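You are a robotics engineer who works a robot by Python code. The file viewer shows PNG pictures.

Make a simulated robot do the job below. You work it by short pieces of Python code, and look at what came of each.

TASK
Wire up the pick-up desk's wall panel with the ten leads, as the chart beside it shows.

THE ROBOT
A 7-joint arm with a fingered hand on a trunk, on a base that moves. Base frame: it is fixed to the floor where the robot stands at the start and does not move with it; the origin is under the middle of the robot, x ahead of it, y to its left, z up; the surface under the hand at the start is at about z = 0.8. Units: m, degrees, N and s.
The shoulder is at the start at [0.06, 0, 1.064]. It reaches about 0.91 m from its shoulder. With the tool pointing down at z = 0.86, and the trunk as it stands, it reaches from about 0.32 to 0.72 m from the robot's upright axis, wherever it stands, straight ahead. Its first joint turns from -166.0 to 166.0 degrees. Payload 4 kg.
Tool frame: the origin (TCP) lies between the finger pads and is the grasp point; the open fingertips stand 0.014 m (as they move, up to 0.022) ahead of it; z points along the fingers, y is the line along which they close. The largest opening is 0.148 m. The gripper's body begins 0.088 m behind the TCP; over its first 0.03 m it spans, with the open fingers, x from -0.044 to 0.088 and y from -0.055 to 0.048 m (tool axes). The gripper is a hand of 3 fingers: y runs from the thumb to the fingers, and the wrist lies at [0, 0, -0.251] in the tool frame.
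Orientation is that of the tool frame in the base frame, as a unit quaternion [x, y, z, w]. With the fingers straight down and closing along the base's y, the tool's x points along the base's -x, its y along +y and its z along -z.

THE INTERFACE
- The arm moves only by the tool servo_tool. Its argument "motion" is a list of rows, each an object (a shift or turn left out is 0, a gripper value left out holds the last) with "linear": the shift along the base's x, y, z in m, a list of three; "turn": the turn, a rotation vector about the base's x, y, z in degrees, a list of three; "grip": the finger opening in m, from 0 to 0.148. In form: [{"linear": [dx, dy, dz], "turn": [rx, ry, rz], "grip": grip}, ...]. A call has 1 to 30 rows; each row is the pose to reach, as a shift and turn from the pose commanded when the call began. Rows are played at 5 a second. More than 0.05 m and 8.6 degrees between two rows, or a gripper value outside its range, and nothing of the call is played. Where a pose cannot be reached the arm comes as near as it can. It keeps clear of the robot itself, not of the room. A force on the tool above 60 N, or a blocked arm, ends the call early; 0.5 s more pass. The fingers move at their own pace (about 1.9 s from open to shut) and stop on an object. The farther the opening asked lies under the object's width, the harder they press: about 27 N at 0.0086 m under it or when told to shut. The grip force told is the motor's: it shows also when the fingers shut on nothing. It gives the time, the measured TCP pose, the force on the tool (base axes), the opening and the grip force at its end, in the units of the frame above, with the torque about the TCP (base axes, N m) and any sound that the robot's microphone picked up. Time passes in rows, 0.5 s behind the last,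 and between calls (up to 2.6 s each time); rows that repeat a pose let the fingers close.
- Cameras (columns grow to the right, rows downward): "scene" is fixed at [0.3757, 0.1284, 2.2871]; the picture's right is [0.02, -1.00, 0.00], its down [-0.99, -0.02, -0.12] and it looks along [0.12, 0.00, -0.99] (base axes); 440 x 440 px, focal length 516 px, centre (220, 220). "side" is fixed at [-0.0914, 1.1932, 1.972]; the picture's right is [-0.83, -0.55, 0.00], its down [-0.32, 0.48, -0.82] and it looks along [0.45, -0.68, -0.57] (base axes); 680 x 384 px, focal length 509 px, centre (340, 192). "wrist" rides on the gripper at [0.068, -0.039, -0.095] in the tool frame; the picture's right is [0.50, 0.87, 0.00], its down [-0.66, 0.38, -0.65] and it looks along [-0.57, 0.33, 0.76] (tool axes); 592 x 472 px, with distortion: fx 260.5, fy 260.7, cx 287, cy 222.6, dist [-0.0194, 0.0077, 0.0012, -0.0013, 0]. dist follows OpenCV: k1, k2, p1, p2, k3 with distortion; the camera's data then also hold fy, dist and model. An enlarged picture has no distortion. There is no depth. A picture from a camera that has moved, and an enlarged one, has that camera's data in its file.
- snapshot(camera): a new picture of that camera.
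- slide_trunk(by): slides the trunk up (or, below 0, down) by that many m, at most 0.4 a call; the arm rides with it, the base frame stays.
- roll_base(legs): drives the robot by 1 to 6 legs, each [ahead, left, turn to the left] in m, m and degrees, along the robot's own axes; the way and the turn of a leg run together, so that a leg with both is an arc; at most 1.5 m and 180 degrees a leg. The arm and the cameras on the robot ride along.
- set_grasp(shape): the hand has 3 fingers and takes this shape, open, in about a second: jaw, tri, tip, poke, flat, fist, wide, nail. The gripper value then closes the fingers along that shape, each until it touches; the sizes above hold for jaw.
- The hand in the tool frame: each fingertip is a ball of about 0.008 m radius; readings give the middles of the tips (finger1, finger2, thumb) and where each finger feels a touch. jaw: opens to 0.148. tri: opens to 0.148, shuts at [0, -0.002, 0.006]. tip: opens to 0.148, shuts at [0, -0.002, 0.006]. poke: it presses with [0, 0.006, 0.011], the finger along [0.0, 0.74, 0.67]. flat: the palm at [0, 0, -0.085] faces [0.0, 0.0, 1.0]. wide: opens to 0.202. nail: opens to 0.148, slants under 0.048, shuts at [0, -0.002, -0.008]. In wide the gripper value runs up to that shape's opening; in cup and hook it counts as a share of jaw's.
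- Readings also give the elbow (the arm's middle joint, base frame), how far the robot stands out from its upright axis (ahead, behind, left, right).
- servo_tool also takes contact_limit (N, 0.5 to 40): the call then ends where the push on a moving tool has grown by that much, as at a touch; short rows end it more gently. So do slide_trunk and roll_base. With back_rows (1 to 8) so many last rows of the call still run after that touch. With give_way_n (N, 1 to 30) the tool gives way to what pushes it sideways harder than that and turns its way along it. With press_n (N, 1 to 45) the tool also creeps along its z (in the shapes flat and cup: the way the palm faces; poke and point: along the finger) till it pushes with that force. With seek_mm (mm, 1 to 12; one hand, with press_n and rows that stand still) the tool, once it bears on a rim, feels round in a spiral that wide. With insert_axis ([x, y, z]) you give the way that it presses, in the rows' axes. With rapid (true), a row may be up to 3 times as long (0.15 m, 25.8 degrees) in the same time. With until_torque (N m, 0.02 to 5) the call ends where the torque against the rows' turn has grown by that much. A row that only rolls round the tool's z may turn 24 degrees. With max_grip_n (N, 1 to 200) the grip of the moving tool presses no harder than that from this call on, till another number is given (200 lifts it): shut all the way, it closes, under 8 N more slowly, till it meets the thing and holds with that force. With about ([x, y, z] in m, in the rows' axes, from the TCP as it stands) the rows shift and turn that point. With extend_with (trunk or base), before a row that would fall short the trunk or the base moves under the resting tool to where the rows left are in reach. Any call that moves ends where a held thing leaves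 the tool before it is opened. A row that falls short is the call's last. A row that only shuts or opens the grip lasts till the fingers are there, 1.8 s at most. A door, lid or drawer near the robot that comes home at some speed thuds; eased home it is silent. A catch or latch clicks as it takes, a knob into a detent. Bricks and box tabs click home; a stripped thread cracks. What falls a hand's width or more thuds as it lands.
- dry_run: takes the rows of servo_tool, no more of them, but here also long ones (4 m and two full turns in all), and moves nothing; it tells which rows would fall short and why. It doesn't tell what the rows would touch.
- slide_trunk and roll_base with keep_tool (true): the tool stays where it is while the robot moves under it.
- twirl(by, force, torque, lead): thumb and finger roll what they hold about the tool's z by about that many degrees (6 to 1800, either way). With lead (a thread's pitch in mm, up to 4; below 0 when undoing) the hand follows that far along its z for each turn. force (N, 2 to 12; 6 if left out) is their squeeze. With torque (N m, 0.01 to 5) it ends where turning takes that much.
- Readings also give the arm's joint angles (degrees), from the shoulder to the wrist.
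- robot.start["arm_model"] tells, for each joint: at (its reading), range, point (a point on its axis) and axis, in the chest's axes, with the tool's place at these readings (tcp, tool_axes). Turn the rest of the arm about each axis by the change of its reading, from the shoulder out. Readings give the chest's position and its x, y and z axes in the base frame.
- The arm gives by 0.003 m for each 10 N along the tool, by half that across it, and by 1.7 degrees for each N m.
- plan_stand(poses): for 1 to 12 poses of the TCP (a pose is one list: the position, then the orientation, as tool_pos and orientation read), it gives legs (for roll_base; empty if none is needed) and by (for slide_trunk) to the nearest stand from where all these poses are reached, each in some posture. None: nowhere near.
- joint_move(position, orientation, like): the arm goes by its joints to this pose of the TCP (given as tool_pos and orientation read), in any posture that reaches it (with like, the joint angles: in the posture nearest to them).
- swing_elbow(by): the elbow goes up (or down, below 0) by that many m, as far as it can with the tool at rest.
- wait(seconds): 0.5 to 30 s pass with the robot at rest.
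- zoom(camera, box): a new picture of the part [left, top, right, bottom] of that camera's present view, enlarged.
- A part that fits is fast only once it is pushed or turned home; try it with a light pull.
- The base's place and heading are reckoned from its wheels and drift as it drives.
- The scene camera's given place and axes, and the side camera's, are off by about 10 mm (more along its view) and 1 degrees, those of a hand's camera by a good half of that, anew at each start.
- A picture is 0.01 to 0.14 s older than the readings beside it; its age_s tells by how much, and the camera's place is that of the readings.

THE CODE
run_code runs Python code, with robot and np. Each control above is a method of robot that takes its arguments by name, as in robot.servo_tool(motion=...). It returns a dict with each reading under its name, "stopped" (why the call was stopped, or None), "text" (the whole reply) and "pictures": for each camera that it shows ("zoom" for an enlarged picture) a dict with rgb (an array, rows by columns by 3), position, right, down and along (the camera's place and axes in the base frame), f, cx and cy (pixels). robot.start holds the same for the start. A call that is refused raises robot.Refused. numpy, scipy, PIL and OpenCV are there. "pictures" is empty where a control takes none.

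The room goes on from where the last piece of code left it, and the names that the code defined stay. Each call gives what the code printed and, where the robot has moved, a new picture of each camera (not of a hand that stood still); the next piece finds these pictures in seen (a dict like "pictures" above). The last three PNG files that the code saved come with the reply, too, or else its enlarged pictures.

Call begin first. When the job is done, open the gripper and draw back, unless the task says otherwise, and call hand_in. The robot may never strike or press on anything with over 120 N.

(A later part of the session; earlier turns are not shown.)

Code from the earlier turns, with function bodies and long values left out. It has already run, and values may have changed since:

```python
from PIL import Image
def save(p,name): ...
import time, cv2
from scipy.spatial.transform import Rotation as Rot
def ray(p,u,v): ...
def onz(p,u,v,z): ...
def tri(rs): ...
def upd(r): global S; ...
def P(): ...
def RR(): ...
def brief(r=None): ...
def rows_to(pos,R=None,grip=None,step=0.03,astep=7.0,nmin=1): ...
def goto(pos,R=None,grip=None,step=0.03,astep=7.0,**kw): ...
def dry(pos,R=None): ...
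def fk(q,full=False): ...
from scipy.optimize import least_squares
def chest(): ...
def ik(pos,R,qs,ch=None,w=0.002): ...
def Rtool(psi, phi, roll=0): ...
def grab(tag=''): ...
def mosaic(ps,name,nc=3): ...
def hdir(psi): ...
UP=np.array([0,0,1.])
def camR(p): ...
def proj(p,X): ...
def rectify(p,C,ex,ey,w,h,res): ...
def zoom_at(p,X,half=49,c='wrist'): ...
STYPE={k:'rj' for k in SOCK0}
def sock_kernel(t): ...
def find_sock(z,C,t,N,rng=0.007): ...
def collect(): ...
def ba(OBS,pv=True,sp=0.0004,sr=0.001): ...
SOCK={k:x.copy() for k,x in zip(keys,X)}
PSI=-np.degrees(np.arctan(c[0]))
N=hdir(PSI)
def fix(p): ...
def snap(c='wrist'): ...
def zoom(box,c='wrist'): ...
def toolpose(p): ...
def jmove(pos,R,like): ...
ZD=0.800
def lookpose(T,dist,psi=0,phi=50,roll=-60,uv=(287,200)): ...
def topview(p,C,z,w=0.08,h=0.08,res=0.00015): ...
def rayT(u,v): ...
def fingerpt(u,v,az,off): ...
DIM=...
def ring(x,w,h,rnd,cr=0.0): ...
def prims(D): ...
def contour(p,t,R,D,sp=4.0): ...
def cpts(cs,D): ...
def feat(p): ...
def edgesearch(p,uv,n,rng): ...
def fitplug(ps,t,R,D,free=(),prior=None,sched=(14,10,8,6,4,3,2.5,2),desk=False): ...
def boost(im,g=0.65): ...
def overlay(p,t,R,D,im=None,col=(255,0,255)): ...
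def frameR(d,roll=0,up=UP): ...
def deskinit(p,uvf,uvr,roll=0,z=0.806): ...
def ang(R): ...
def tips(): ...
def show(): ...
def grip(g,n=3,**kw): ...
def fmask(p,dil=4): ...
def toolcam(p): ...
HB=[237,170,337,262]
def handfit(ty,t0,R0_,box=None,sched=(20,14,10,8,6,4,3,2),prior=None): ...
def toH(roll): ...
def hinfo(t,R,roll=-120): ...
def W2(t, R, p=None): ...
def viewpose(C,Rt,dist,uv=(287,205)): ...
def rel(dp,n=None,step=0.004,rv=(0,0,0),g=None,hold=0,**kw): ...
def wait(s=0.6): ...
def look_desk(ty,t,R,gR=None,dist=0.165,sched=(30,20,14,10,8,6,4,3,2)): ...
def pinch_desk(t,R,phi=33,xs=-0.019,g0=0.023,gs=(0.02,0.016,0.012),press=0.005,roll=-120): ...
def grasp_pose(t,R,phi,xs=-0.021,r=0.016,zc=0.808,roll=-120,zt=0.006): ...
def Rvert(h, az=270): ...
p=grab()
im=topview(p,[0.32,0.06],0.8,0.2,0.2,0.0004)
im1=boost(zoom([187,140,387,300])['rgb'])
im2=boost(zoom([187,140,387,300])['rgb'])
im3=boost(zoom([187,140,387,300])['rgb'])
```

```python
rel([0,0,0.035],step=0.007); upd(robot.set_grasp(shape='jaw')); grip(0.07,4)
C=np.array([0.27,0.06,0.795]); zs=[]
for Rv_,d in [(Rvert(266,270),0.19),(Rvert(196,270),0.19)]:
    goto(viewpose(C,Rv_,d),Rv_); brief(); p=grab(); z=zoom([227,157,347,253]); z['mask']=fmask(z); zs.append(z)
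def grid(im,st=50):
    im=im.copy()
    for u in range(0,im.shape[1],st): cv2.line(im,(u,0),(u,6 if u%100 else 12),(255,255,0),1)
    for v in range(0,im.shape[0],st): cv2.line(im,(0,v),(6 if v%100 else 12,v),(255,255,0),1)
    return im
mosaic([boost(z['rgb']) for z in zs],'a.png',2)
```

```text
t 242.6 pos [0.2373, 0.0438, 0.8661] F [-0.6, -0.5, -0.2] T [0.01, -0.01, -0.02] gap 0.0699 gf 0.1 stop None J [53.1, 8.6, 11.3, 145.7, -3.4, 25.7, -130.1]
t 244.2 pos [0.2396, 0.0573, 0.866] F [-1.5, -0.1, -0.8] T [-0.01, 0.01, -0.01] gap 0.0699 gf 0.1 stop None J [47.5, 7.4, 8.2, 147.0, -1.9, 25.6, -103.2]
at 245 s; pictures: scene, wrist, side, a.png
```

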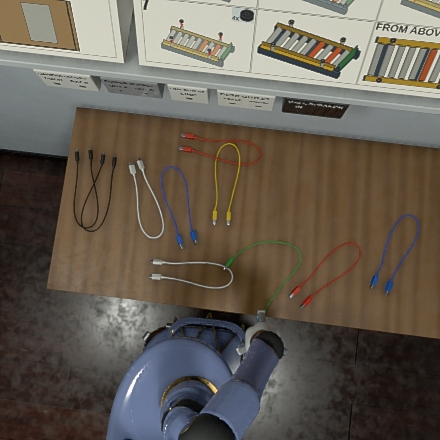

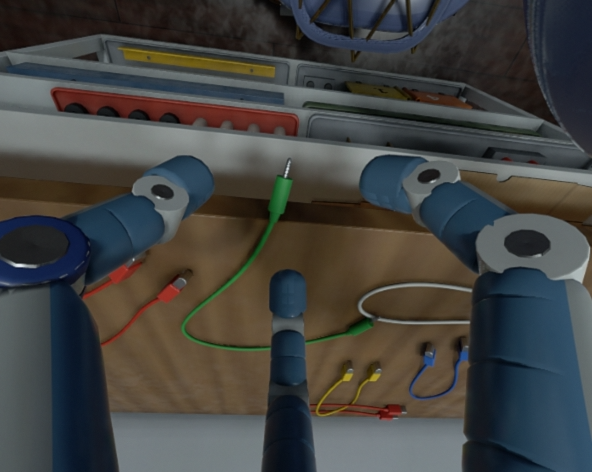

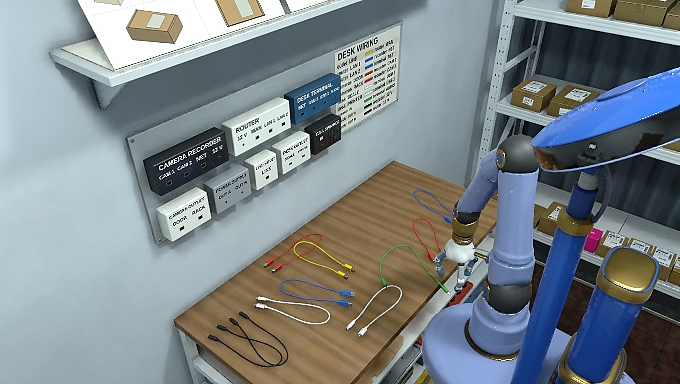

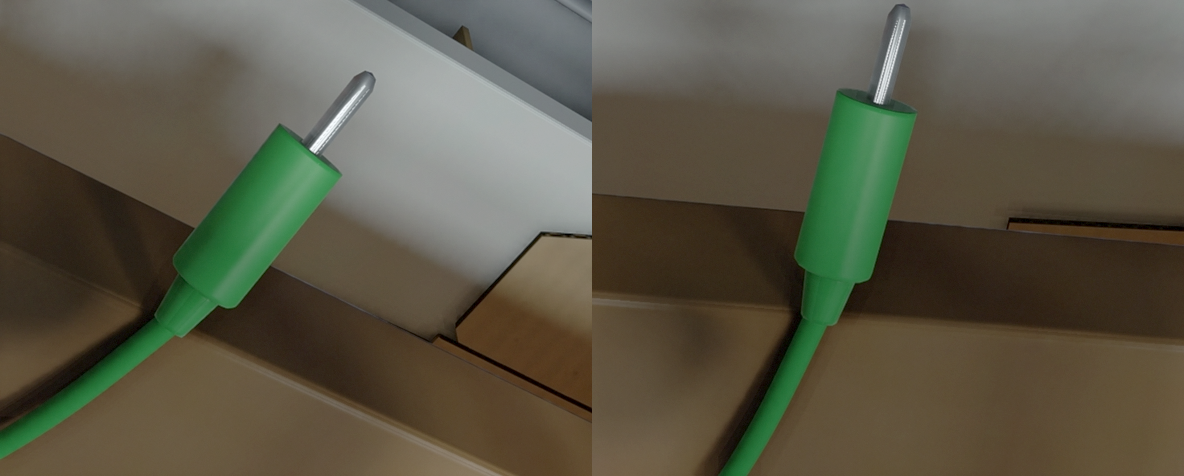

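```python
def clickinit(zs,tipuv,bootuv,ty,roll=0,up=UP):
    a,ea=tri([ray(z,*uv) for z,uv in zip(zs,tipuv)]); b,eb=tri([ray(z,*uv) for z,uv in zip(zs,bootuv)])
    R=frameR(a-b,roll,up); D=DIM[ty]; print('len',np.linalg.norm(a-b),D['nl']+D['L']+0.008,np.round(ea,4),np.round(eb,4))
    return (a+b)/2+R[:,0]*((D['nl']+D['L']+0.008)/2-D['nl']),R
t,R=clickinit(zs,[(370,73),(309,5)],[(170,328),(227,320)],'aud')
DIM['aud'].update(ch=0.0008,cl=0.0015)
t,R,D,sco=fitplug(zs,t,R,DIM['aud']); print(t,ang(R),sco)
for z in zs:
    t1,R1,D,sco=fitplug([z],t,R,DIM['aud'],sched=(6,4,3,2)); print(t1,ang(R1),sco)
tg,Rg=t,R
def encl_pose(t,R,up,phi=30,roll=-120,xs=-0.019,side=-0.003,r=0.012):
    # plug axis d; 'up' = side on which the single finger lies; side fingers' middle at xs along d, 'side' along up
    d=R[:,0]; u=np.array(up,float); u=u-d*(u@d); u/=np.linalg.norm(u); ph=np.radians(phi)
    z=np.cos(ph)*d-np.sin(ph)*u; y=-(np.sin(ph)*d+np.cos(ph)*u); H=Rot.from_matrix(np.c_[np.cross(y,z),y,z])
    M=t+d*xs+u*side
    return M-H.apply([0,0.5*r,0.005]),H*Rot.from_rotvec([0,0,np.radians(roll)])
for phi in (25,30,35):
  for roll in (-120,0):
    gp,gR=encl_pose(tg,Rg,UP,phi,roll); q,e,a=ik(gp,gR,[30,20,0,110,0,90,-120 if roll else 0]); print(phi,roll,gp,q.round(0),round(e,4),round(a,1))
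mosaic([overlay(z,t,R,D) for z in zs],'a.png',2)
```

```text
len 0.048688331000424676 0.0471 [0.0002 0.0002] [0.0003 0.0003]
[0.2594 0.0562 0.7872] [162.8 -24.2   1.1] 0.5275726914405823
[0.257  0.0549 0.7912] [162.  -25.2  -0.5] 0.8606359362602234
[0.2561 0.0564 0.7913] [163.7 -21.4   3.1] 0.7584748864173889
25 -120 [0.2759 0.0511 0.8   ] [  27.   47.    1.  108.  -11.   65. -126.] 0.0 0.0
25 0 [0.2759 0.0511 0.8   ] [ 27.  47.   1. 108. -11.  65.  -6.] 0.0 0.0
30 -120 [0.2752 0.0513 0.7998] [  28.   43.    1.  113.  -11.   59. -126.] 0.0 0.0
30 0 [0.2752 0.0513 0.7998] [ 28.  43.   1. 113. -11.  59.  -6.] 0.0 0.0
35 -120 [0.2746 0.0515 0.7996] [  29.   40.    1.  117.  -11.   53. -127.] 0.0 0.0
35 0 [0.2746 0.0515 0.7996] [ 29.  40.   1. 117. -11.  53.  -7.] 0.0 0.0
at 245 s; pictures: a.png
```

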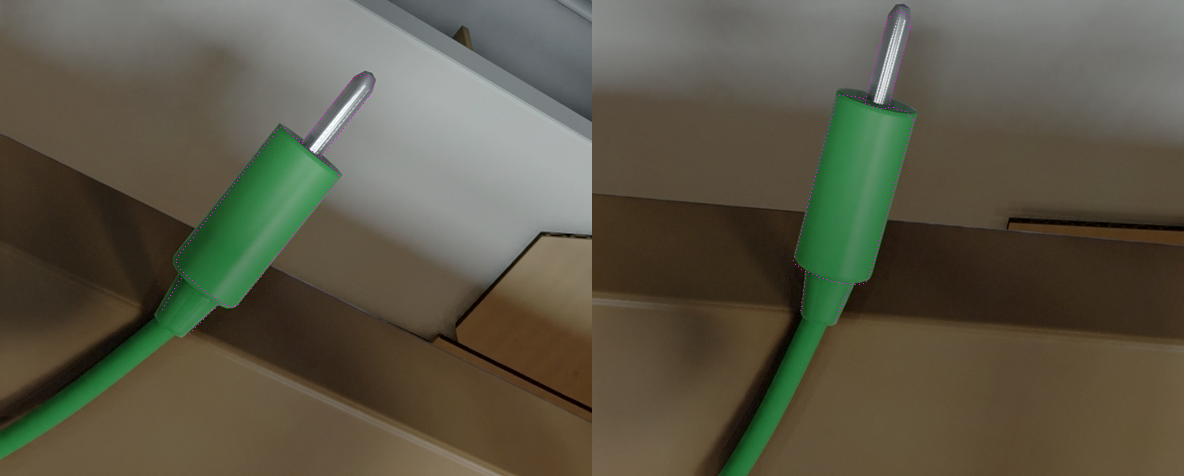

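```python
for k in ('dc','aud'): DIM[k].update(L=0.026,W=0.0118,H=0.0118)
DIM['aud'].update(nl=0.014); DIM['dc'].update(nl=0.0095)
def feat(p):
    if 'ft' not in p:
        im=cv2.GaussianBlur(np.asarray(p['rgb']).astype(np.float32),(0,0),0.8)
        g=np.log(im+12); m=g.mean(2,keepdims=True); l=np.sqrt(im.mean(2,keepdims=True)+10)/4.5
        p['ft']=(l*0.6+(g-m)*2.0).astype(np.float32)
    return p['ft']
tg,Rg,D,sco=fitplug(zs,tg,Rg,DIM['aud'],sched=(6,4,3,2)); print(tg,ang(Rg),sco)
gp,gR=encl_pose(tg,Rg,UP,38,-120,xs=-0.016,side=0.0)
goto(P()+[0.05,0,0.03]); 
goto(gp+[0.01,0,0.07],gR,grip=0.025); brief()
goto(gp+[0,0,0.025],gR,step=0.01); wait(0.5)
goto(gp,gR,step=0.002,contact_limit=2); show(); print(gp)
im1=boost(zoom([207,160,367,288])['rgb'])
mosaic([im1],'a.png',1)
```

```text
[0.2596 0.0562 0.787 ] [162.8 -23.9   0.9] 0.7275425791740417
t 247.4 pos [0.2804, 0.0537, 0.8693] F [0.0, 0.3, 0.8] T [-0.02, 0.01, 0.0] gap 0.0256 gf 0.0 stop None J [40.1, 29.3, 14.5, 118.6, -15.0, 62.1, -123.2]
STOPPED stopped in row 9: the force on the tool changed by as much as was asked; the commanded pose now lies on the row's line, as far along as the tool got
t 251.5 pos [0.2705, 0.0537, 0.8135] F [-0.4, -0.4, 1.6] T [0.01, -0.01, 0.0] gap 0.0249 gf 0.0 r [19.  20.4 21.2] z [5.3 6.4 5. ] touch [None, [-0.0278, 0.0113, 0.0039], None]
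  stopped: stopped in row 9: the force on the tool changed by as much as was asked; the commanded pos
[0.2708 0.0528 0.8007]
at 252 s; pictures: scene, wrist, side, a.png
```

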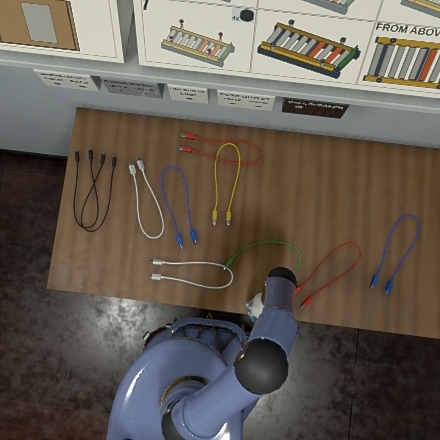

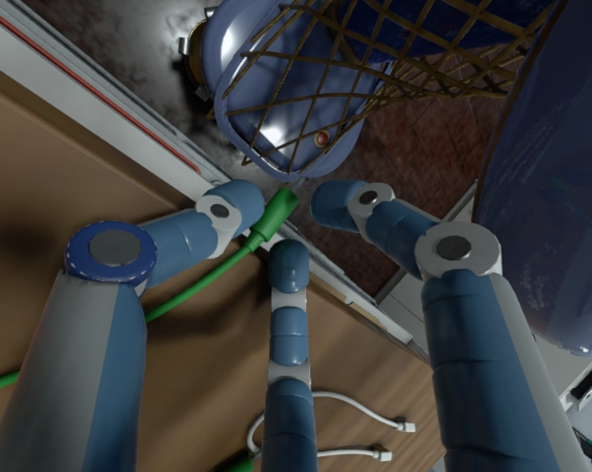

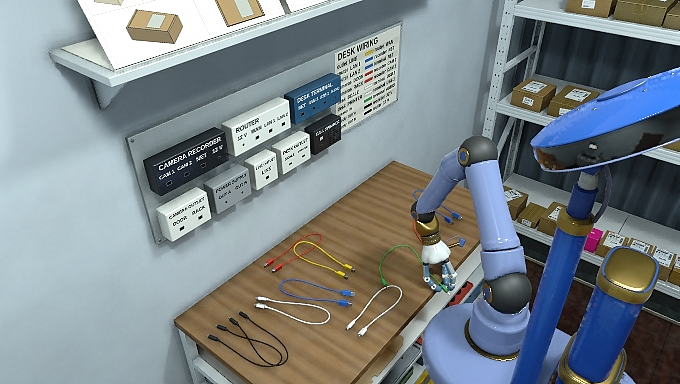

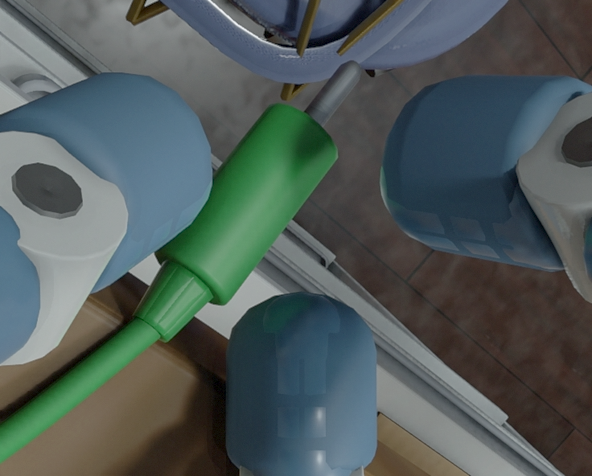

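```python
z=zoom([227,157,347,253]); z['mask']=fmask(z)
t1,R1,D,sco=fitplug([z],tg,Rg,DIM['aud']); print(t1,ang(R1),sco)
t1,R1,D,sco=fitplug([z]+zs,tg,Rg,DIM['aud']); print(t1,ang(R1),sco)
tg,Rg=t1,R1
gp,gR=encl_pose(tg,Rg,UP,38,-120,xs=-0.007,side=0.0)
rel([0,0,0.004]); goto([gp[0],gp[1],P()[2]],gR,step=0.004)
goto(gp,gR,step=0.002,contact_limit=2); show(); print(gp)
im1=boost(zoom([207,160,367,288])['rgb'])
mosaic([overlay(z,tg,Rg,D),im1],'a.png',2)
```

```text
[0.2576 0.0557 0.7884] [162.5 -22.3  20.9] 0.8333287835121155
[0.2581 0.056  0.7879] [164.5 -19.9   1.2] 0.4811857342720032
STOPPED stopped in row 6: the force on the tool changed by as much as was asked; the commanded pose now lies on the row's line, as far along as the tool got
t 254.8 pos [0.2623, 0.0549, 0.8109] F [-0.3, -0.4, -0.1] T [0.01, 0.01, 0.01] gap 0.0248 gf 0.1 r [19.  20.1 21.2] z [5.3 6.6 5. ] touch None
  stopped: stopped in row 6: the force on the tool changed by as much as was asked; the commanded pos
[0.2621 0.0549 0.7977]
at 255 s; pictures: scene, wrist, side, a.png
```

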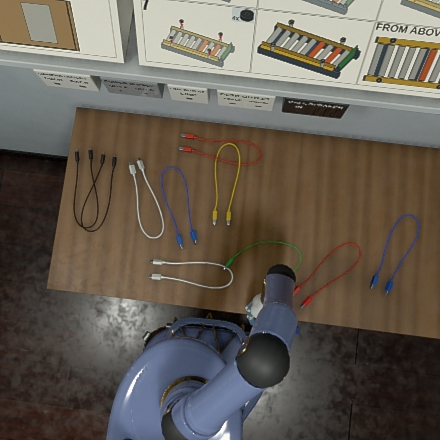

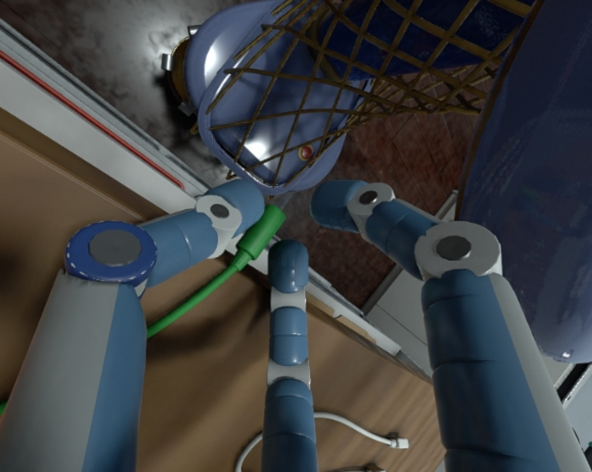

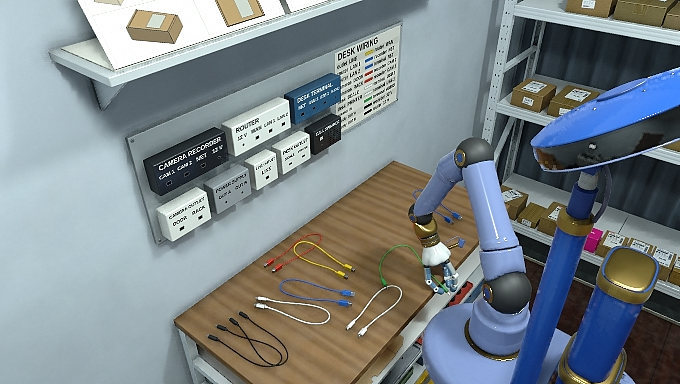

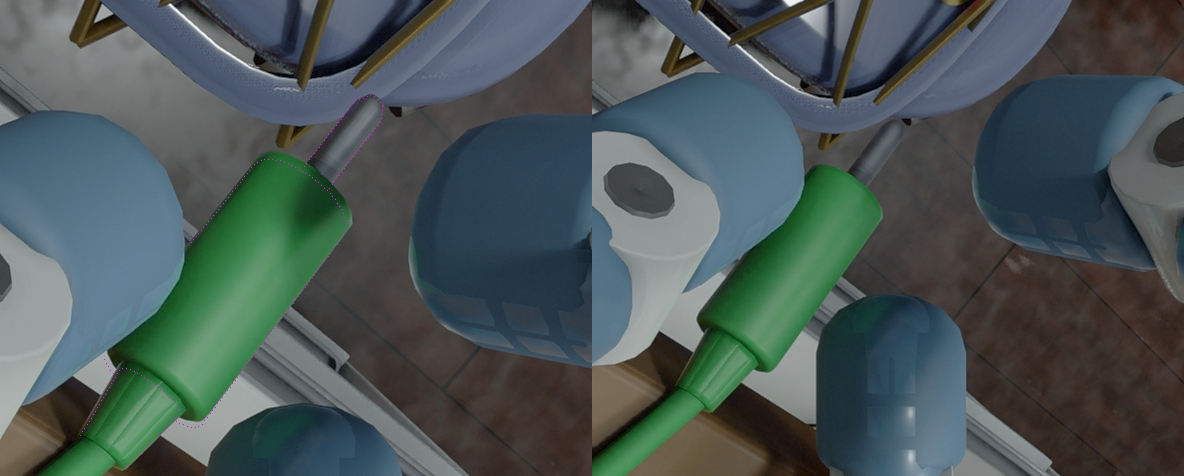

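```python
def handpts(r=0.013):
    # spheres (x,y,z,rad) in the tool frame
    out=[]
    for az in (30,150,270):
        e=hdir(az); J=[(r,0.006,0.0088),(r+0.0155,-0.010,0.009),(0.045+0.3*(r-0.014),-0.041,0.0105),(0.032,-0.088,0.011)]
        for a,b in zip(J[:-1],J[1:]):
            for f in np.linspace(0,1,6):
                c=np.array(a)*(1-f)+np.array(b)*f; out.append([*(e*c[0]+UP*c[1]),c[2]])
    out+=[[0,0,-0.11,0.048],[0,0,-0.16,0.04],[0,0,-0.251,0.055],[0.068,-0.039,-0.097,0.02]]
    return np.array(out)
def desk_clear(pos,R,r=0.013,edge=np.array([0.2875,0.05])):
    Hp=handpts(r); X=R.apply(Hp[:,:3])+pos
    a=-(X[:,:2]-edge)@N[:2]; b=X[:,2]-ZD
    d=np.where((a>0)&(b>0),np.hypot(a,b),np.maximum(a,b))-Hp[:,3]
    return round(d.min()*1000,1),int(d.argmin())
print(desk_clear(P(),RR(),0.0205),desk_clear(np.array([0.2705,0.0537,0.8135]),RR(),0.0205))
for phi in (38,50,60,70):
  for xs in (-0.007,-0.013):
    for rr in (0,-15,15):
        u=Rot.from_rotvec(Rg[:,0]*np.radians(rr)).apply(UP)
        gp,gR=encl_pose(tg,Rg,u,phi,-120,xs=xs,side=0.0); print(phi,xs,rr,desk_clear(gp,gR,0.018))
```

```text
(np.float64(-0.3), 22) (np.float64(-1.9), 20)
38 -0.007 0 (np.float64(-7.4), 25)
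38 -0.007 -15 (np.float64(-9.2), 44)
38 -0.007 15 (np.float64(-14.9), 25)
38 -0.013 0 (np.float64(-9.7), 23)
38 -0.013 -15 (np.float64(-10.4), 43)
38 -0.013 15 (np.float64(-15.2), 23)
50 -0.007 0 (np.float64(-5.4), 23)
50 -0.007 -15 (np.float64(-4.2), 44)
50 -0.007 15 (np.float64(-11.1), 25)
50 -0.013 0 (np.float64(-8.0), 22)
50 -0.013 -15 (np.float64(-7.4), 43)
50 -0.013 15 (np.float64(-13.5), 23)
60 -0.007 0 (np.float64(-2.6), 23)
60 -0.007 -15 (np.float64(1.0), 44)
60 -0.007 15 (np.float64(-8.2), 25)
60 -0.013 0 (np.float64(-5.5), 22)
60 -0.013 -15 (np.float64(-3.4), 43)
60 -0.013 15 (np.float64(-11.1), 23)
70 -0.007 0 (np.float64(0.6), 23)
70 -0.007 -15 (np.float64(5.2), 43)
70 -0.007 15 (np.float64(-4.8), 25)
70 -0.013 0 (np.float64(-3.0), 22)
70 -0.013 -15 (np.float64(0.5), 41)
70 -0.013 15 (np.float64(-9.1), 23)
at 255 s; pictures: none, as the robot has not moved
```

```python
u=Rot.from_rotvec(Rg[:,0]*np.radians(-12)).apply(UP)
gp,gR=encl_pose(tg,Rg,u,72,-120,xs=-0.011,side=0.0); print(desk_clear(gp,gR,0.02))
rel([0,0,0.015]); goto(gp+[0,0,0.028],gR); goto(gp+[0,0,0.012],gR,step=0.004); wait(0.5)
goto(gp,gR,step=0.002,contact_limit=3); show(); print(gp)
grip(0,6,max_grip_n=5); show()
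im1=boost(zoom([207,160,367,288])['rgb'])
mosaic([im1],'a.png',1)
```

```text
(np.float64(1.8), 21)
t 260.8 pos [0.2632, 0.0529, 0.797] F [0.8, 0.0, -0.3] T [-0.01, -0.01, -0.02] gap 0.025 gf 0.1 r [19.  20.1 21.2] z [5.3 6.6 5. ] touch None
[0.2618 0.0536 0.7963]
t 262.6 pos [0.2632, 0.0529, 0.797] F [0.18, 0.07, -0.09] T [0.01, -0.01, -0.01] gap 0.0097 gf 5.0 r [11.7 12.7 13.3] z [5.8 5.9 5.4] touch [[0.0063, 0.0032, 0.0079], [-0.0091, 0.0016, 0.0058], [-0.0029, -0.008, 0.0065]]
at 263 s; pictures: scene, wrist, side, a.png
```

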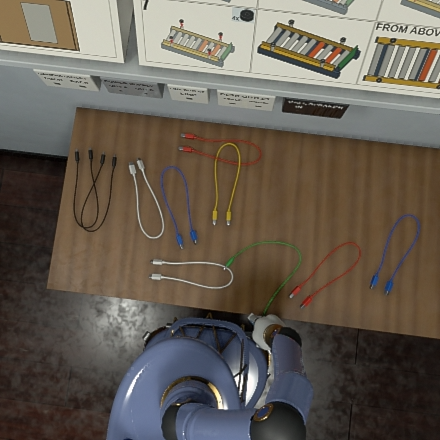

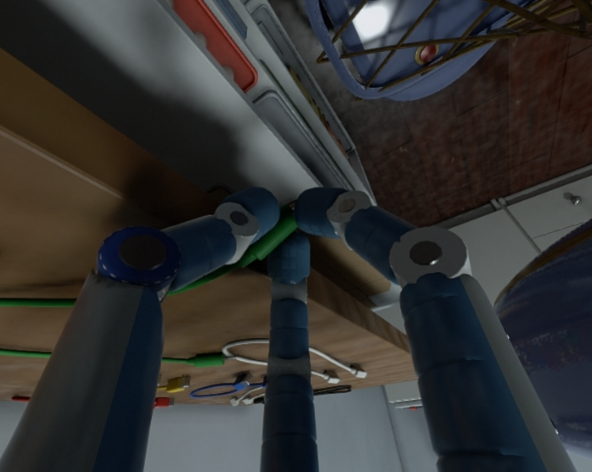

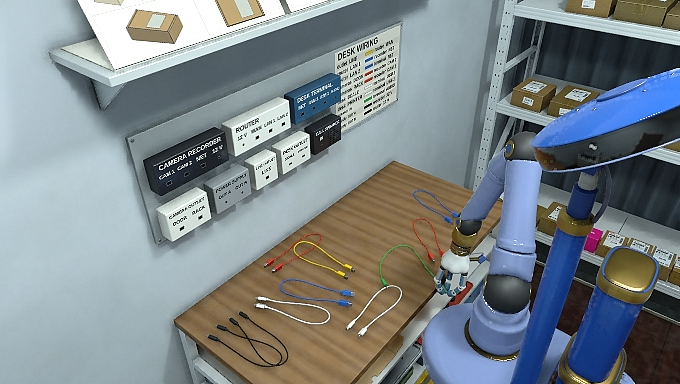

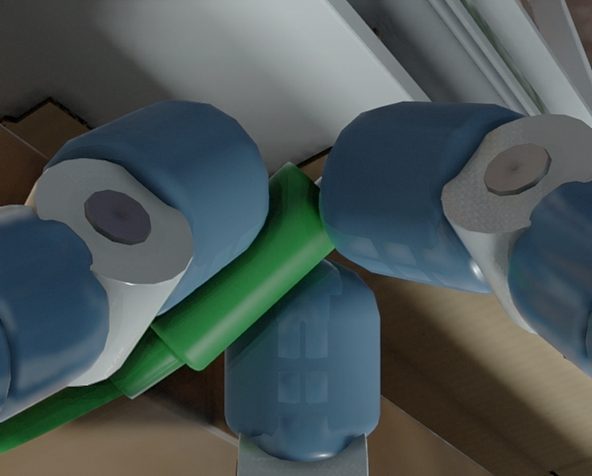

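```python
rel(hdir(170)*0.016+[0,0,-0.005],step=0.003); wait(0.5); show()
grip(0.018,3); wait(0.5); show(); im1=boost(zoom([187,140,387,300])['rgb'])
grip(0.03,3); wait(2); show(); z=zoom([207,150,367,278]); z['mask']=fmask(z)
t1,R1,D,sco=fitplug([z],tg+hdir(170)*0.012+[0,0,-0.014],frameR([-0.75,0.2,-0.6]),DIM['aud'],sched=(40,30,20,14,10,6,4,3,2)); print(t1,ang(R1),sco)
mosaic([im1,overlay(z,t1,R1,D)],'a.png',2)
```

```text
t 264.7 pos [0.2475, 0.0549, 0.792] F [0.01, -0.18, 0.12] T [-0.01, -0.01, 0.01] gap 0.0091 gf 5.3 r [11.7 14.2 13.3] z [5.8 7.5 5.4] touch [[0.0063, 0.0026, 0.0084], [-0.0091, 0.0021, 0.0063], [-0.0031, -0.008, 0.0069]]
t 266.7 pos [0.2475, 0.0549, 0.792] F [-0.08, -0.04, -0.13] T [-0.05, 0.02, 0.04] gap 0.018 gf 0.0 r [15.8 17.4 17.2] z [5.7 6.2 6.2] touch None
t 269.7 pos [0.2475, 0.0548, 0.792] F [0.05, 0.09, -0.05] T [-0.03, 0.04, 0.0] gap 0.03 gf 0.1 r [22.5 23.6 23.2] z [6.4 5.7 5.6] touch None
[0.2489 0.0563 0.7718] [161.5 -43.1  19.6] 0.8088017106056213
at 270 s; pictures: scene, wrist, side, a.png
```

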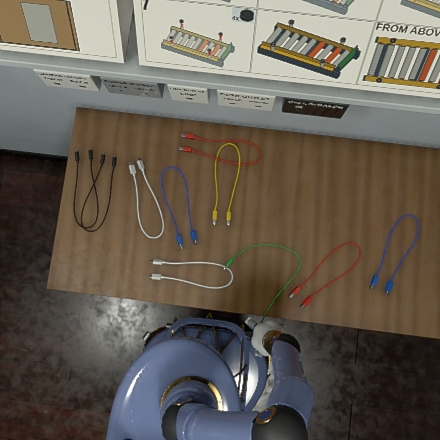

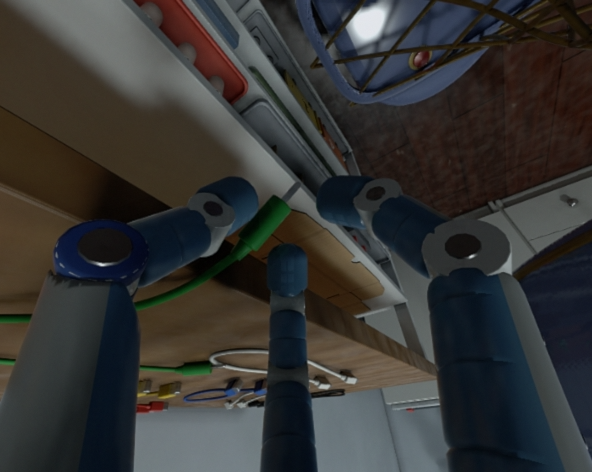

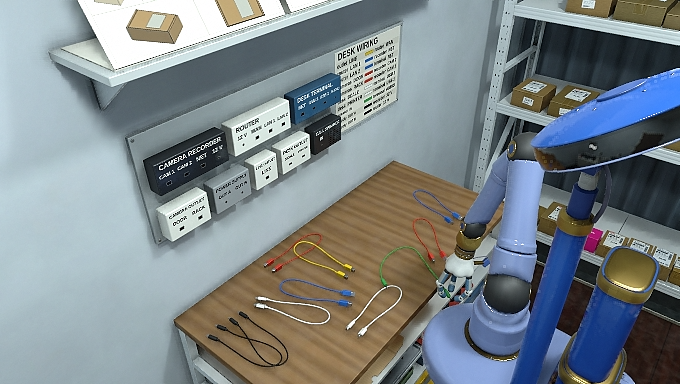

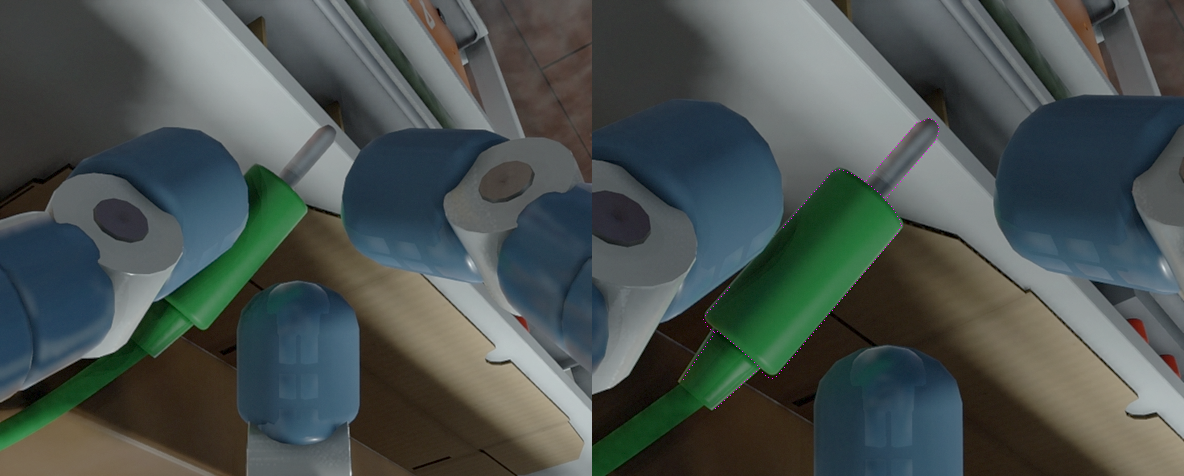

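```python
tg,Rg=t1,R1
for phi in (30,38,45):
  for xs in (-0.018,):
    for rr in (0,-10,-20):
      for side in (-0.002,):
        u=Rot.from_rotvec(Rg[:,0]*np.radians(rr)).apply(np.cross(Rg[:,0],np.cross(UP,Rg[:,0])))
        gp,gR=encl_pose(tg,Rg,u,phi,-120,xs=xs,side=side); print(phi,xs,rr,desk_clear(gp,gR,0.017),desk_clear(gp,gR,0.012))
```

```text
30 -0.018 0 (np.float64(-7.9), 25) (np.float64(-5.1), 25)
30 -0.018 -10 (np.float64(-3.2), 25) (np.float64(-1.1), 25)
30 -0.018 -20 (np.float64(-7.8), 45) (np.float64(-6.1), 45)
38 -0.018 0 (np.float64(-5.0), 25) (np.float64(-2.2), 25)
38 -0.018 -10 (np.float64(0.1), 25) (np.float64(2.1), 25)
38 -0.018 -20 (np.float64(-2.9), 45) (np.float64(-1.2), 45)
45 -0.018 0 (np.float64(-2.1), 25) (np.float64(0.5), 25)
45 -0.018 -10 (np.float64(2.7), 23) (np.float64(5.0), 25)
45 -0.018 -20 (np.float64(1.2), 44) (np.float64(3.0), 45)
at 270 s; pictures: none, as the robot has not moved
```

```python
u=Rot.from_rotvec(Rg[:,0]*np.radians(-12)).apply(np.cross(Rg[:,0],np.cross(UP,Rg[:,0])))
gp,gR=encl_pose(tg,Rg,u,40,-120,xs=-0.0175,side=-0.002); print(desk_clear(gp,gR,0.018),gp,P())
goto(gp+u*0.008,gR,step=0.003,grip=0.024,max_grip_n=200); wait(0.5); show()
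grip(0.02,2); goto(gp,gR,step=0.002,contact_limit=4); show()
im1=boost(zoom([207,160,367,288])['rgb'])
grip(0,6,max_grip_n=8); show()
Rt=RR().as_matrix(); th=Rt.T@(tg-P()); Rh=Rt.T@Rg
th,Rh,sco,im2,_=handfit('aud',th,Rh); print(hinfo(th,Rh),sco)
rel([0,0,0.035],step=0.005); rel([0.06,-0.01,0.01],step=0.01); wait(1); show()
th,Rh,sco,im3,_=handfit('aud',th,Rh); print(hinfo(th,Rh),sco)
mosaic([im1,im2,im3],'a.png',3)
```

```text
(np.float64(1.8), 25) [0.257  0.0524 0.7879] [0.2475 0.0548 0.792 ]
t 271.2 pos [0.2531, 0.0525, 0.7929] F [-0.03, 0.0, -0.34] T [-0.04, -0.01, 0.0] gap 0.0236 gf 0.0 r [20.1 19.1 19.9] z [6.4 6.2 6. ] touch None
t 273.2 pos [0.2571, 0.0541, 0.7878] F [0.4, -0.3, 1.2] T [0.0, 0.0, -0.01] gap 0.0193 gf 0.1 r [17.7 16.7 18.1] z [5.6 5.4 5.8] touch None
t 275.1 pos [0.2571, 0.054, 0.7878] F [-0.04, 0.08, 0.14] T [0.0, 0.04, -0.02] gap 0.0062 gf 7.4 r [ 8.6 12.8 11.1] z [4.9 6.6 6.1] touch [[0.0027, 0.0035, 0.0088], [-0.0081, 0.0041, 0.005], [-0.0022, -0.0061, 0.0058]]
front(fwd,left,up) [28.05 -5.16  3.39] yaw,tilt,roll [26.9 53.6 14. ] 0.3384798467159271
t 280.3 pos [0.3156, 0.0418, 0.8326] F [0.0, 0.12, -0.08] T [-0.01, -0.01, -0.03] gap 0.0058 gf 7.8 r [ 8.6 14.5 11.1] z [4.9 6.3 6.1] touch [[0.0031, 0.0028, 0.0078], [-0.0086, 0.0041, 0.0067], [-0.0023, -0.0059, 0.0058]]
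front(fwd,left,up) [30.69 -7.22  1.39] yaw,tilt,roll [15.5 43.4 49.4] 0.46467456221580505
at 280 s; pictures: scene, wrist, side, a.png
```

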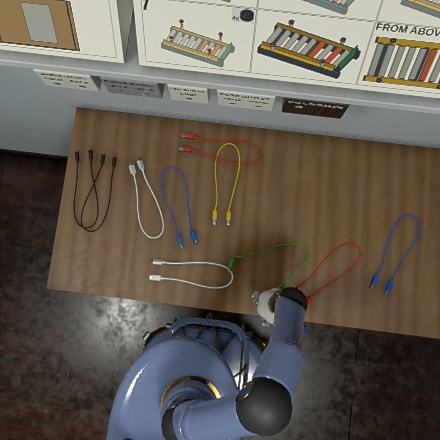

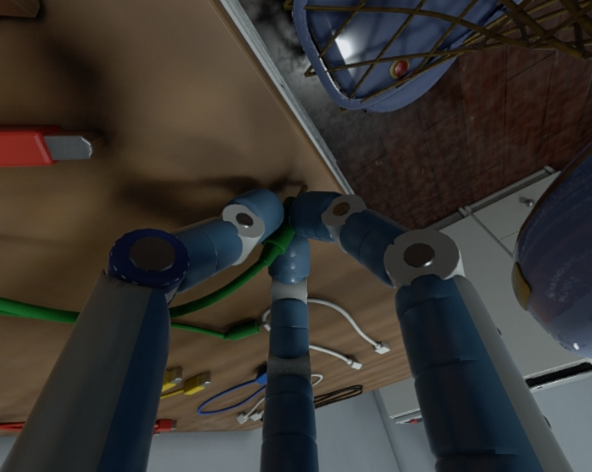

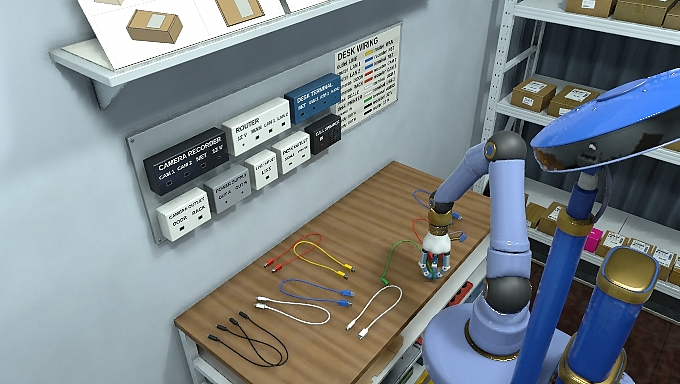

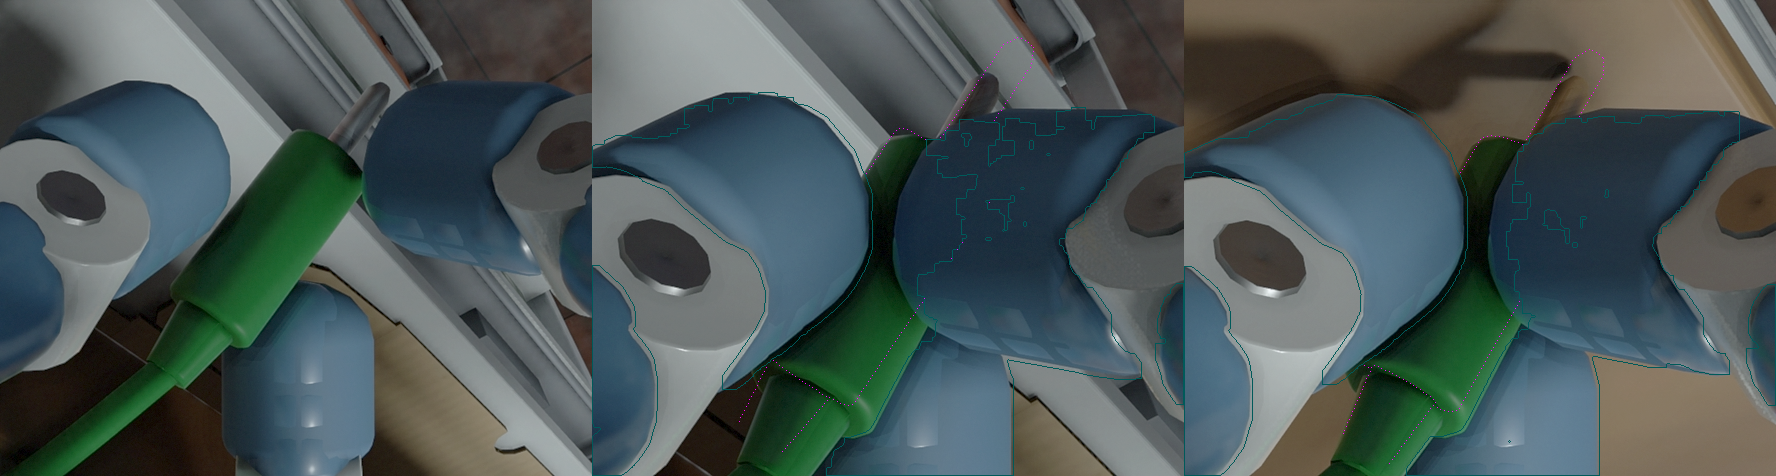

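```python
CAMFIX={'side':(np.zeros(3),np.eye(3)),'scene':(np.zeros(3),np.eye(3))}
def fixc(p,c):
    if c=='wrist': return fix(p)
    p=dict(p); dt,dR=CAMFIX[c]; R=dR@camR(p); p['position']=np.array(p['position'])+dt; p['right'],p['down'],p['along']=R[:,0],R[:,1],R[:,2]; p['cam']=c
    return p
def snap(c='wrist'): return fixc(robot.snapshot(camera=c)['pictures'][c],c)
def zoom(box,c='wrist'): return fixc(robot.zoom(camera=c,box=[int(round(b)) for b in box])['pictures']['zoom'],c)
def camfit(c,obs,sp=0.015,sr=0.02):
    base=robot.start['pictures'][c]; R0_=camR(base); p0=np.array(base['position'])
    def f(x):
        R=Rot.from_rotvec(x[3:]).as_matrix()@R0_; res=[]
        for X,a,b,sg in obs:
            Y=(X-p0-x[:3])@R; res+=[(Y[0]/Y[2]-a)*Y[2]/sg,(Y[1]/Y[2]-b)*Y[2]/sg]
        return np.r_[res,x[:3]/sp,x[3:]/sr]
    s=least_squares(f,np.zeros(6),x_scale=1e-3,loss='soft_l1'); CAMFIX[c]=(s.x[:3],Rot.from_rotvec(s.x[3:]).as_matrix())
    print(c,s.x[:3]*1000,np.degrees(s.x[3:]),'res',np.round(s.fun[:-6],1))
def nobs(z,X):
    Y=(X-z['position'])@camR(z); return Y[0]/Y[2],Y[1]/Y[2]
ps=snap('side'); z=zoom_at(ps,SOCK['LINE'],57,'side'); X,b,im=find_sock(z,SOCK['LINE'],'rj',N,0.04); print(X-SOCK['LINE'],b)
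camfit('side',[(SOCK['LINE'],*nobs(z,X),0.0003)])
SOBS=[];ims=[]; ps=snap('side')
for k in SOCK:
    z=zoom_at(ps,SOCK[k],57,'side'); X,b,im=find_sock(z,SOCK[k],STYPE[k],N,0.012); ims.append(cv2.resize(im,(120,120)))
    if b>0.15: SOBS.append((SOCK[k],*nobs(z,X),0.0003))
camfit('side',SOBS); mosaic(ims,'a.png',10)
```

```text
[ 0.0009  0.0085 -0.0076] 1.5296264
side [-0.233  -1.5204  1.4765] [-0.2798 -0.1141 -0.1616] res [ 0. -0.]
side [ 4.3445 -3.6294 -0.146 ] [ 0.1807 -0.5428 -0.6533] res [-0.2 -0.1  0.4  0.  -0.3  0.1 -0.   0.1 -0.   0.1 -0.1  0.3  0.2 -0.2 -0.1 -0.2  0.1 -0.   0.2  0.   0.   0.1 -0.   0.  -0.1 -0.  -0.2 -0.1 -0.
 -0.1 -0.3 -0.1 -0.5 -0.5  0.3  0.1  0.5  0.3 -0.   0.2]
at 280 s; pictures: a.png
```

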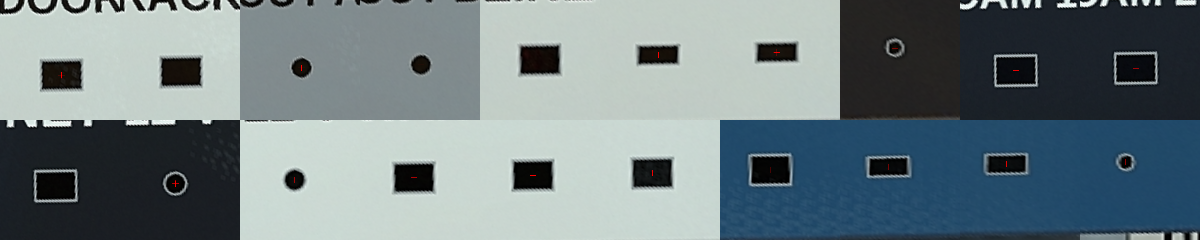

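```python
goto([0.42,0.03,0.98],step=0.012); show()
goto([0.46,0.02,1.12],Rtool(90,75,-120),step=0.012,astep=5); brief()
goto([0.55,0.0,1.28],Rtool(PSI,45,-120),step=0.012,astep=5); brief(); wait(2); show()
ps=snap('side'); mosaic([boost(zoom(HB)['rgb']),zoom_at(ps,P(),57,'side')],'a.png',2)
```

```text
t 283.9 pos [0.421, 0.0306, 0.9795] F [0.6, 0.5, -1.4] T [-0.01, 0.01, -0.02] gap 0.0058 gf 7.3 r [ 8.6 14.5 11.1] z [4.9 6.3 6.1] touch [[0.0035, 0.0024, 0.0084], [-0.0076, 0.0039, 0.0064], [-0.0026, -0.0061, 0.0055]]
t 287.7 pos [0.4605, 0.0202, 1.1207] F [0.4, -0.2, 0.4] T [0.01, 0.0, 0.02] gap 0.0058 gf 7.8 stop None J [39.6, 22.8, 14.6, 73.9, 7.0, 91.6, -61.0]
t 292.0 pos [0.5489, 0.0008, 1.28] F [-0.1, 0.4, -1.2] T [-0.04, -0.01, 0.0] gap 0.0058 gf 8.0 stop None J [35.6, 3.9, 6.9, 81.9, 23.3, 54.9, 25.0]
t 294.0 pos [0.5487, 0.0007, 1.28] F [-0.05, 0.14, -0.17] T [0.0, 0.0, 0.01] gap 0.0058 gf 7.8 r [ 8.6 14.5 11.1] z [4.9 6.3 6.1] touch [[0.0034, 0.0034, 0.008], [-0.0078, 0.0039, 0.0066], [-0.0021, -0.0061, 0.0058]]
at 294 s; pictures: scene, wrist, side, a.png
```

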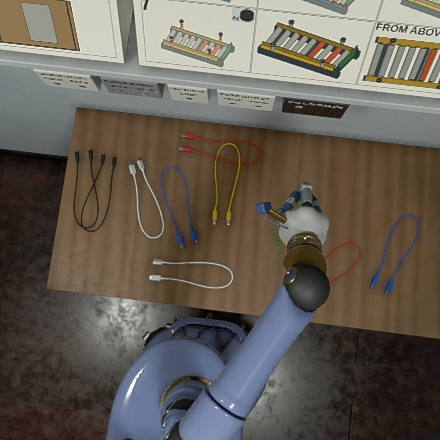

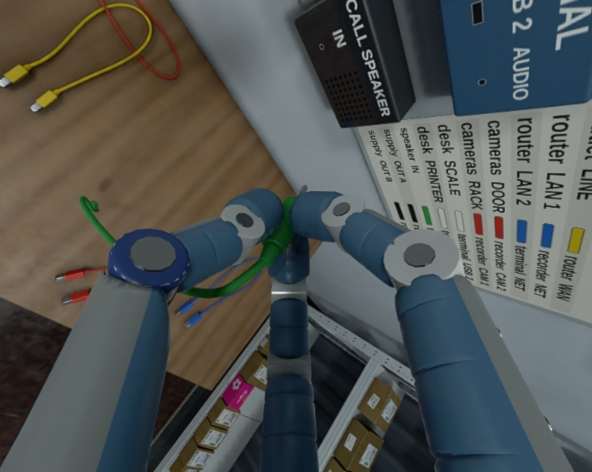

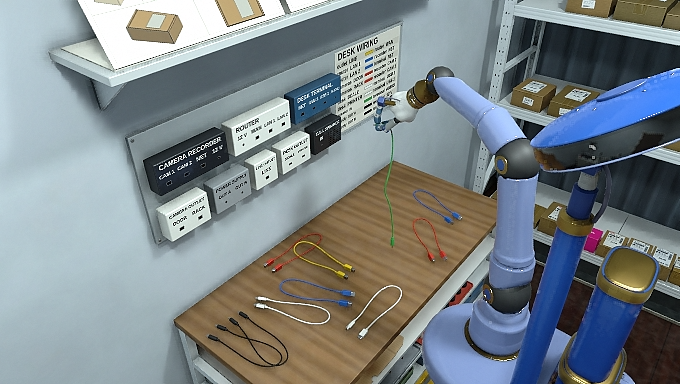

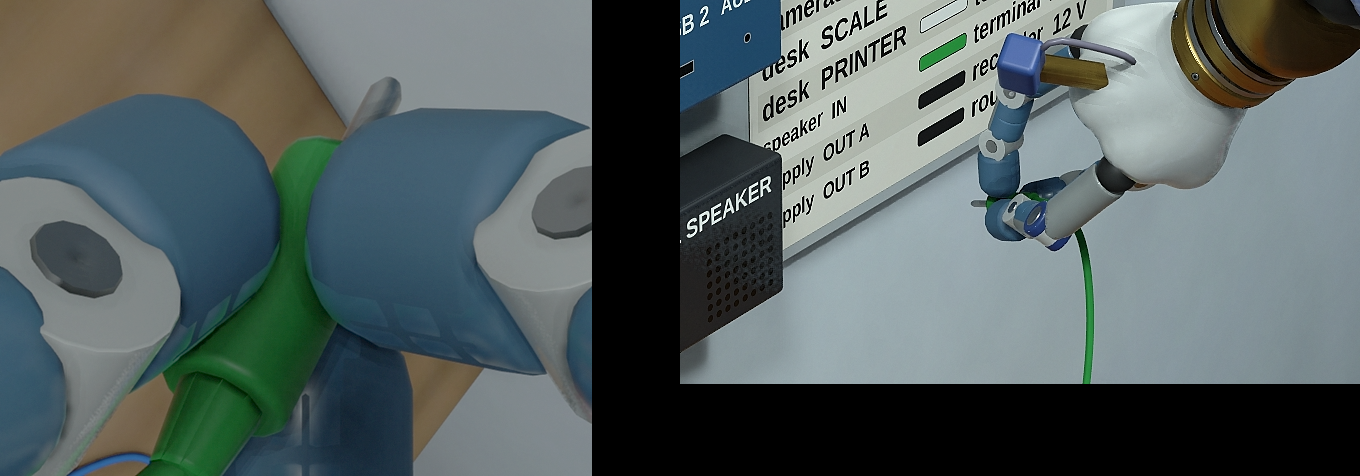

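```python
def extcam(p):
    # external picture expressed in the tool frame (uses wrist camera pose for the precise reading)
    w=snap(); tp,Rt=toolpose(w); q=dict(p); q.pop('ft',None); R=Rt.T@camR(p); q['position']=Rt.T@(p['position']-tp); q['right'],q['down'],q['along']=R[:,0],R[:,1],R[:,2]; return q
def crop(p,X,half=45,k=5):
    u,v,_=proj(p,X)[0]; x0,y0=int(round(u))-half,int(round(v))-half
    M=np.array([[k,0,-k*x0+(k-1)/2],[0,k,-k*y0+(k-1)/2]],float)
    q=dict(p); q.pop('ft',None); q.pop('mask',None); q['rgb']=cv2.warpAffine(np.asarray(p['rgb']).astype(np.uint8),M,(2*half*k,2*half*k),flags=cv2.INTER_CUBIC)
    q['f']=p['f']*k; q['cx']=p['cx']*k+M[0,2]; q['cy']=p['cy']*k+M[1,2]; return q
goto([0.55,0.2,1.28],Rtool(55,25,-120),step=0.015,astep=5); wait(2); brief()
C=P()+RR().apply([0,0,0.008])
e1=crop(extcam(zoom_at(snap('side'),C,57,'side')),[0,0,0.008],75,3); sc1=zoom_at(snap('scene'),C,37,'scene'); e2=crop(extcam(sc1),[0,0,0.008],110,2)
zw=toolcam(zoom([237,180,337,280]))
mosaic([boost(zw['rgb']),e1,boost(e2['rgb'])],'a.png',3)
```

```text
t 299.7 pos [0.5507, 0.2002, 1.2797] F [0.1, 0.0, -0.2] T [-0.01, -0.03, -0.04] gap 0.0058 gf 8.0 stop None J [36.3, 10.6, 11.9, 86.5, 63.4, 82.1, -33.6]
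at 300 s; pictures: scene, wrist, side, a.png
```

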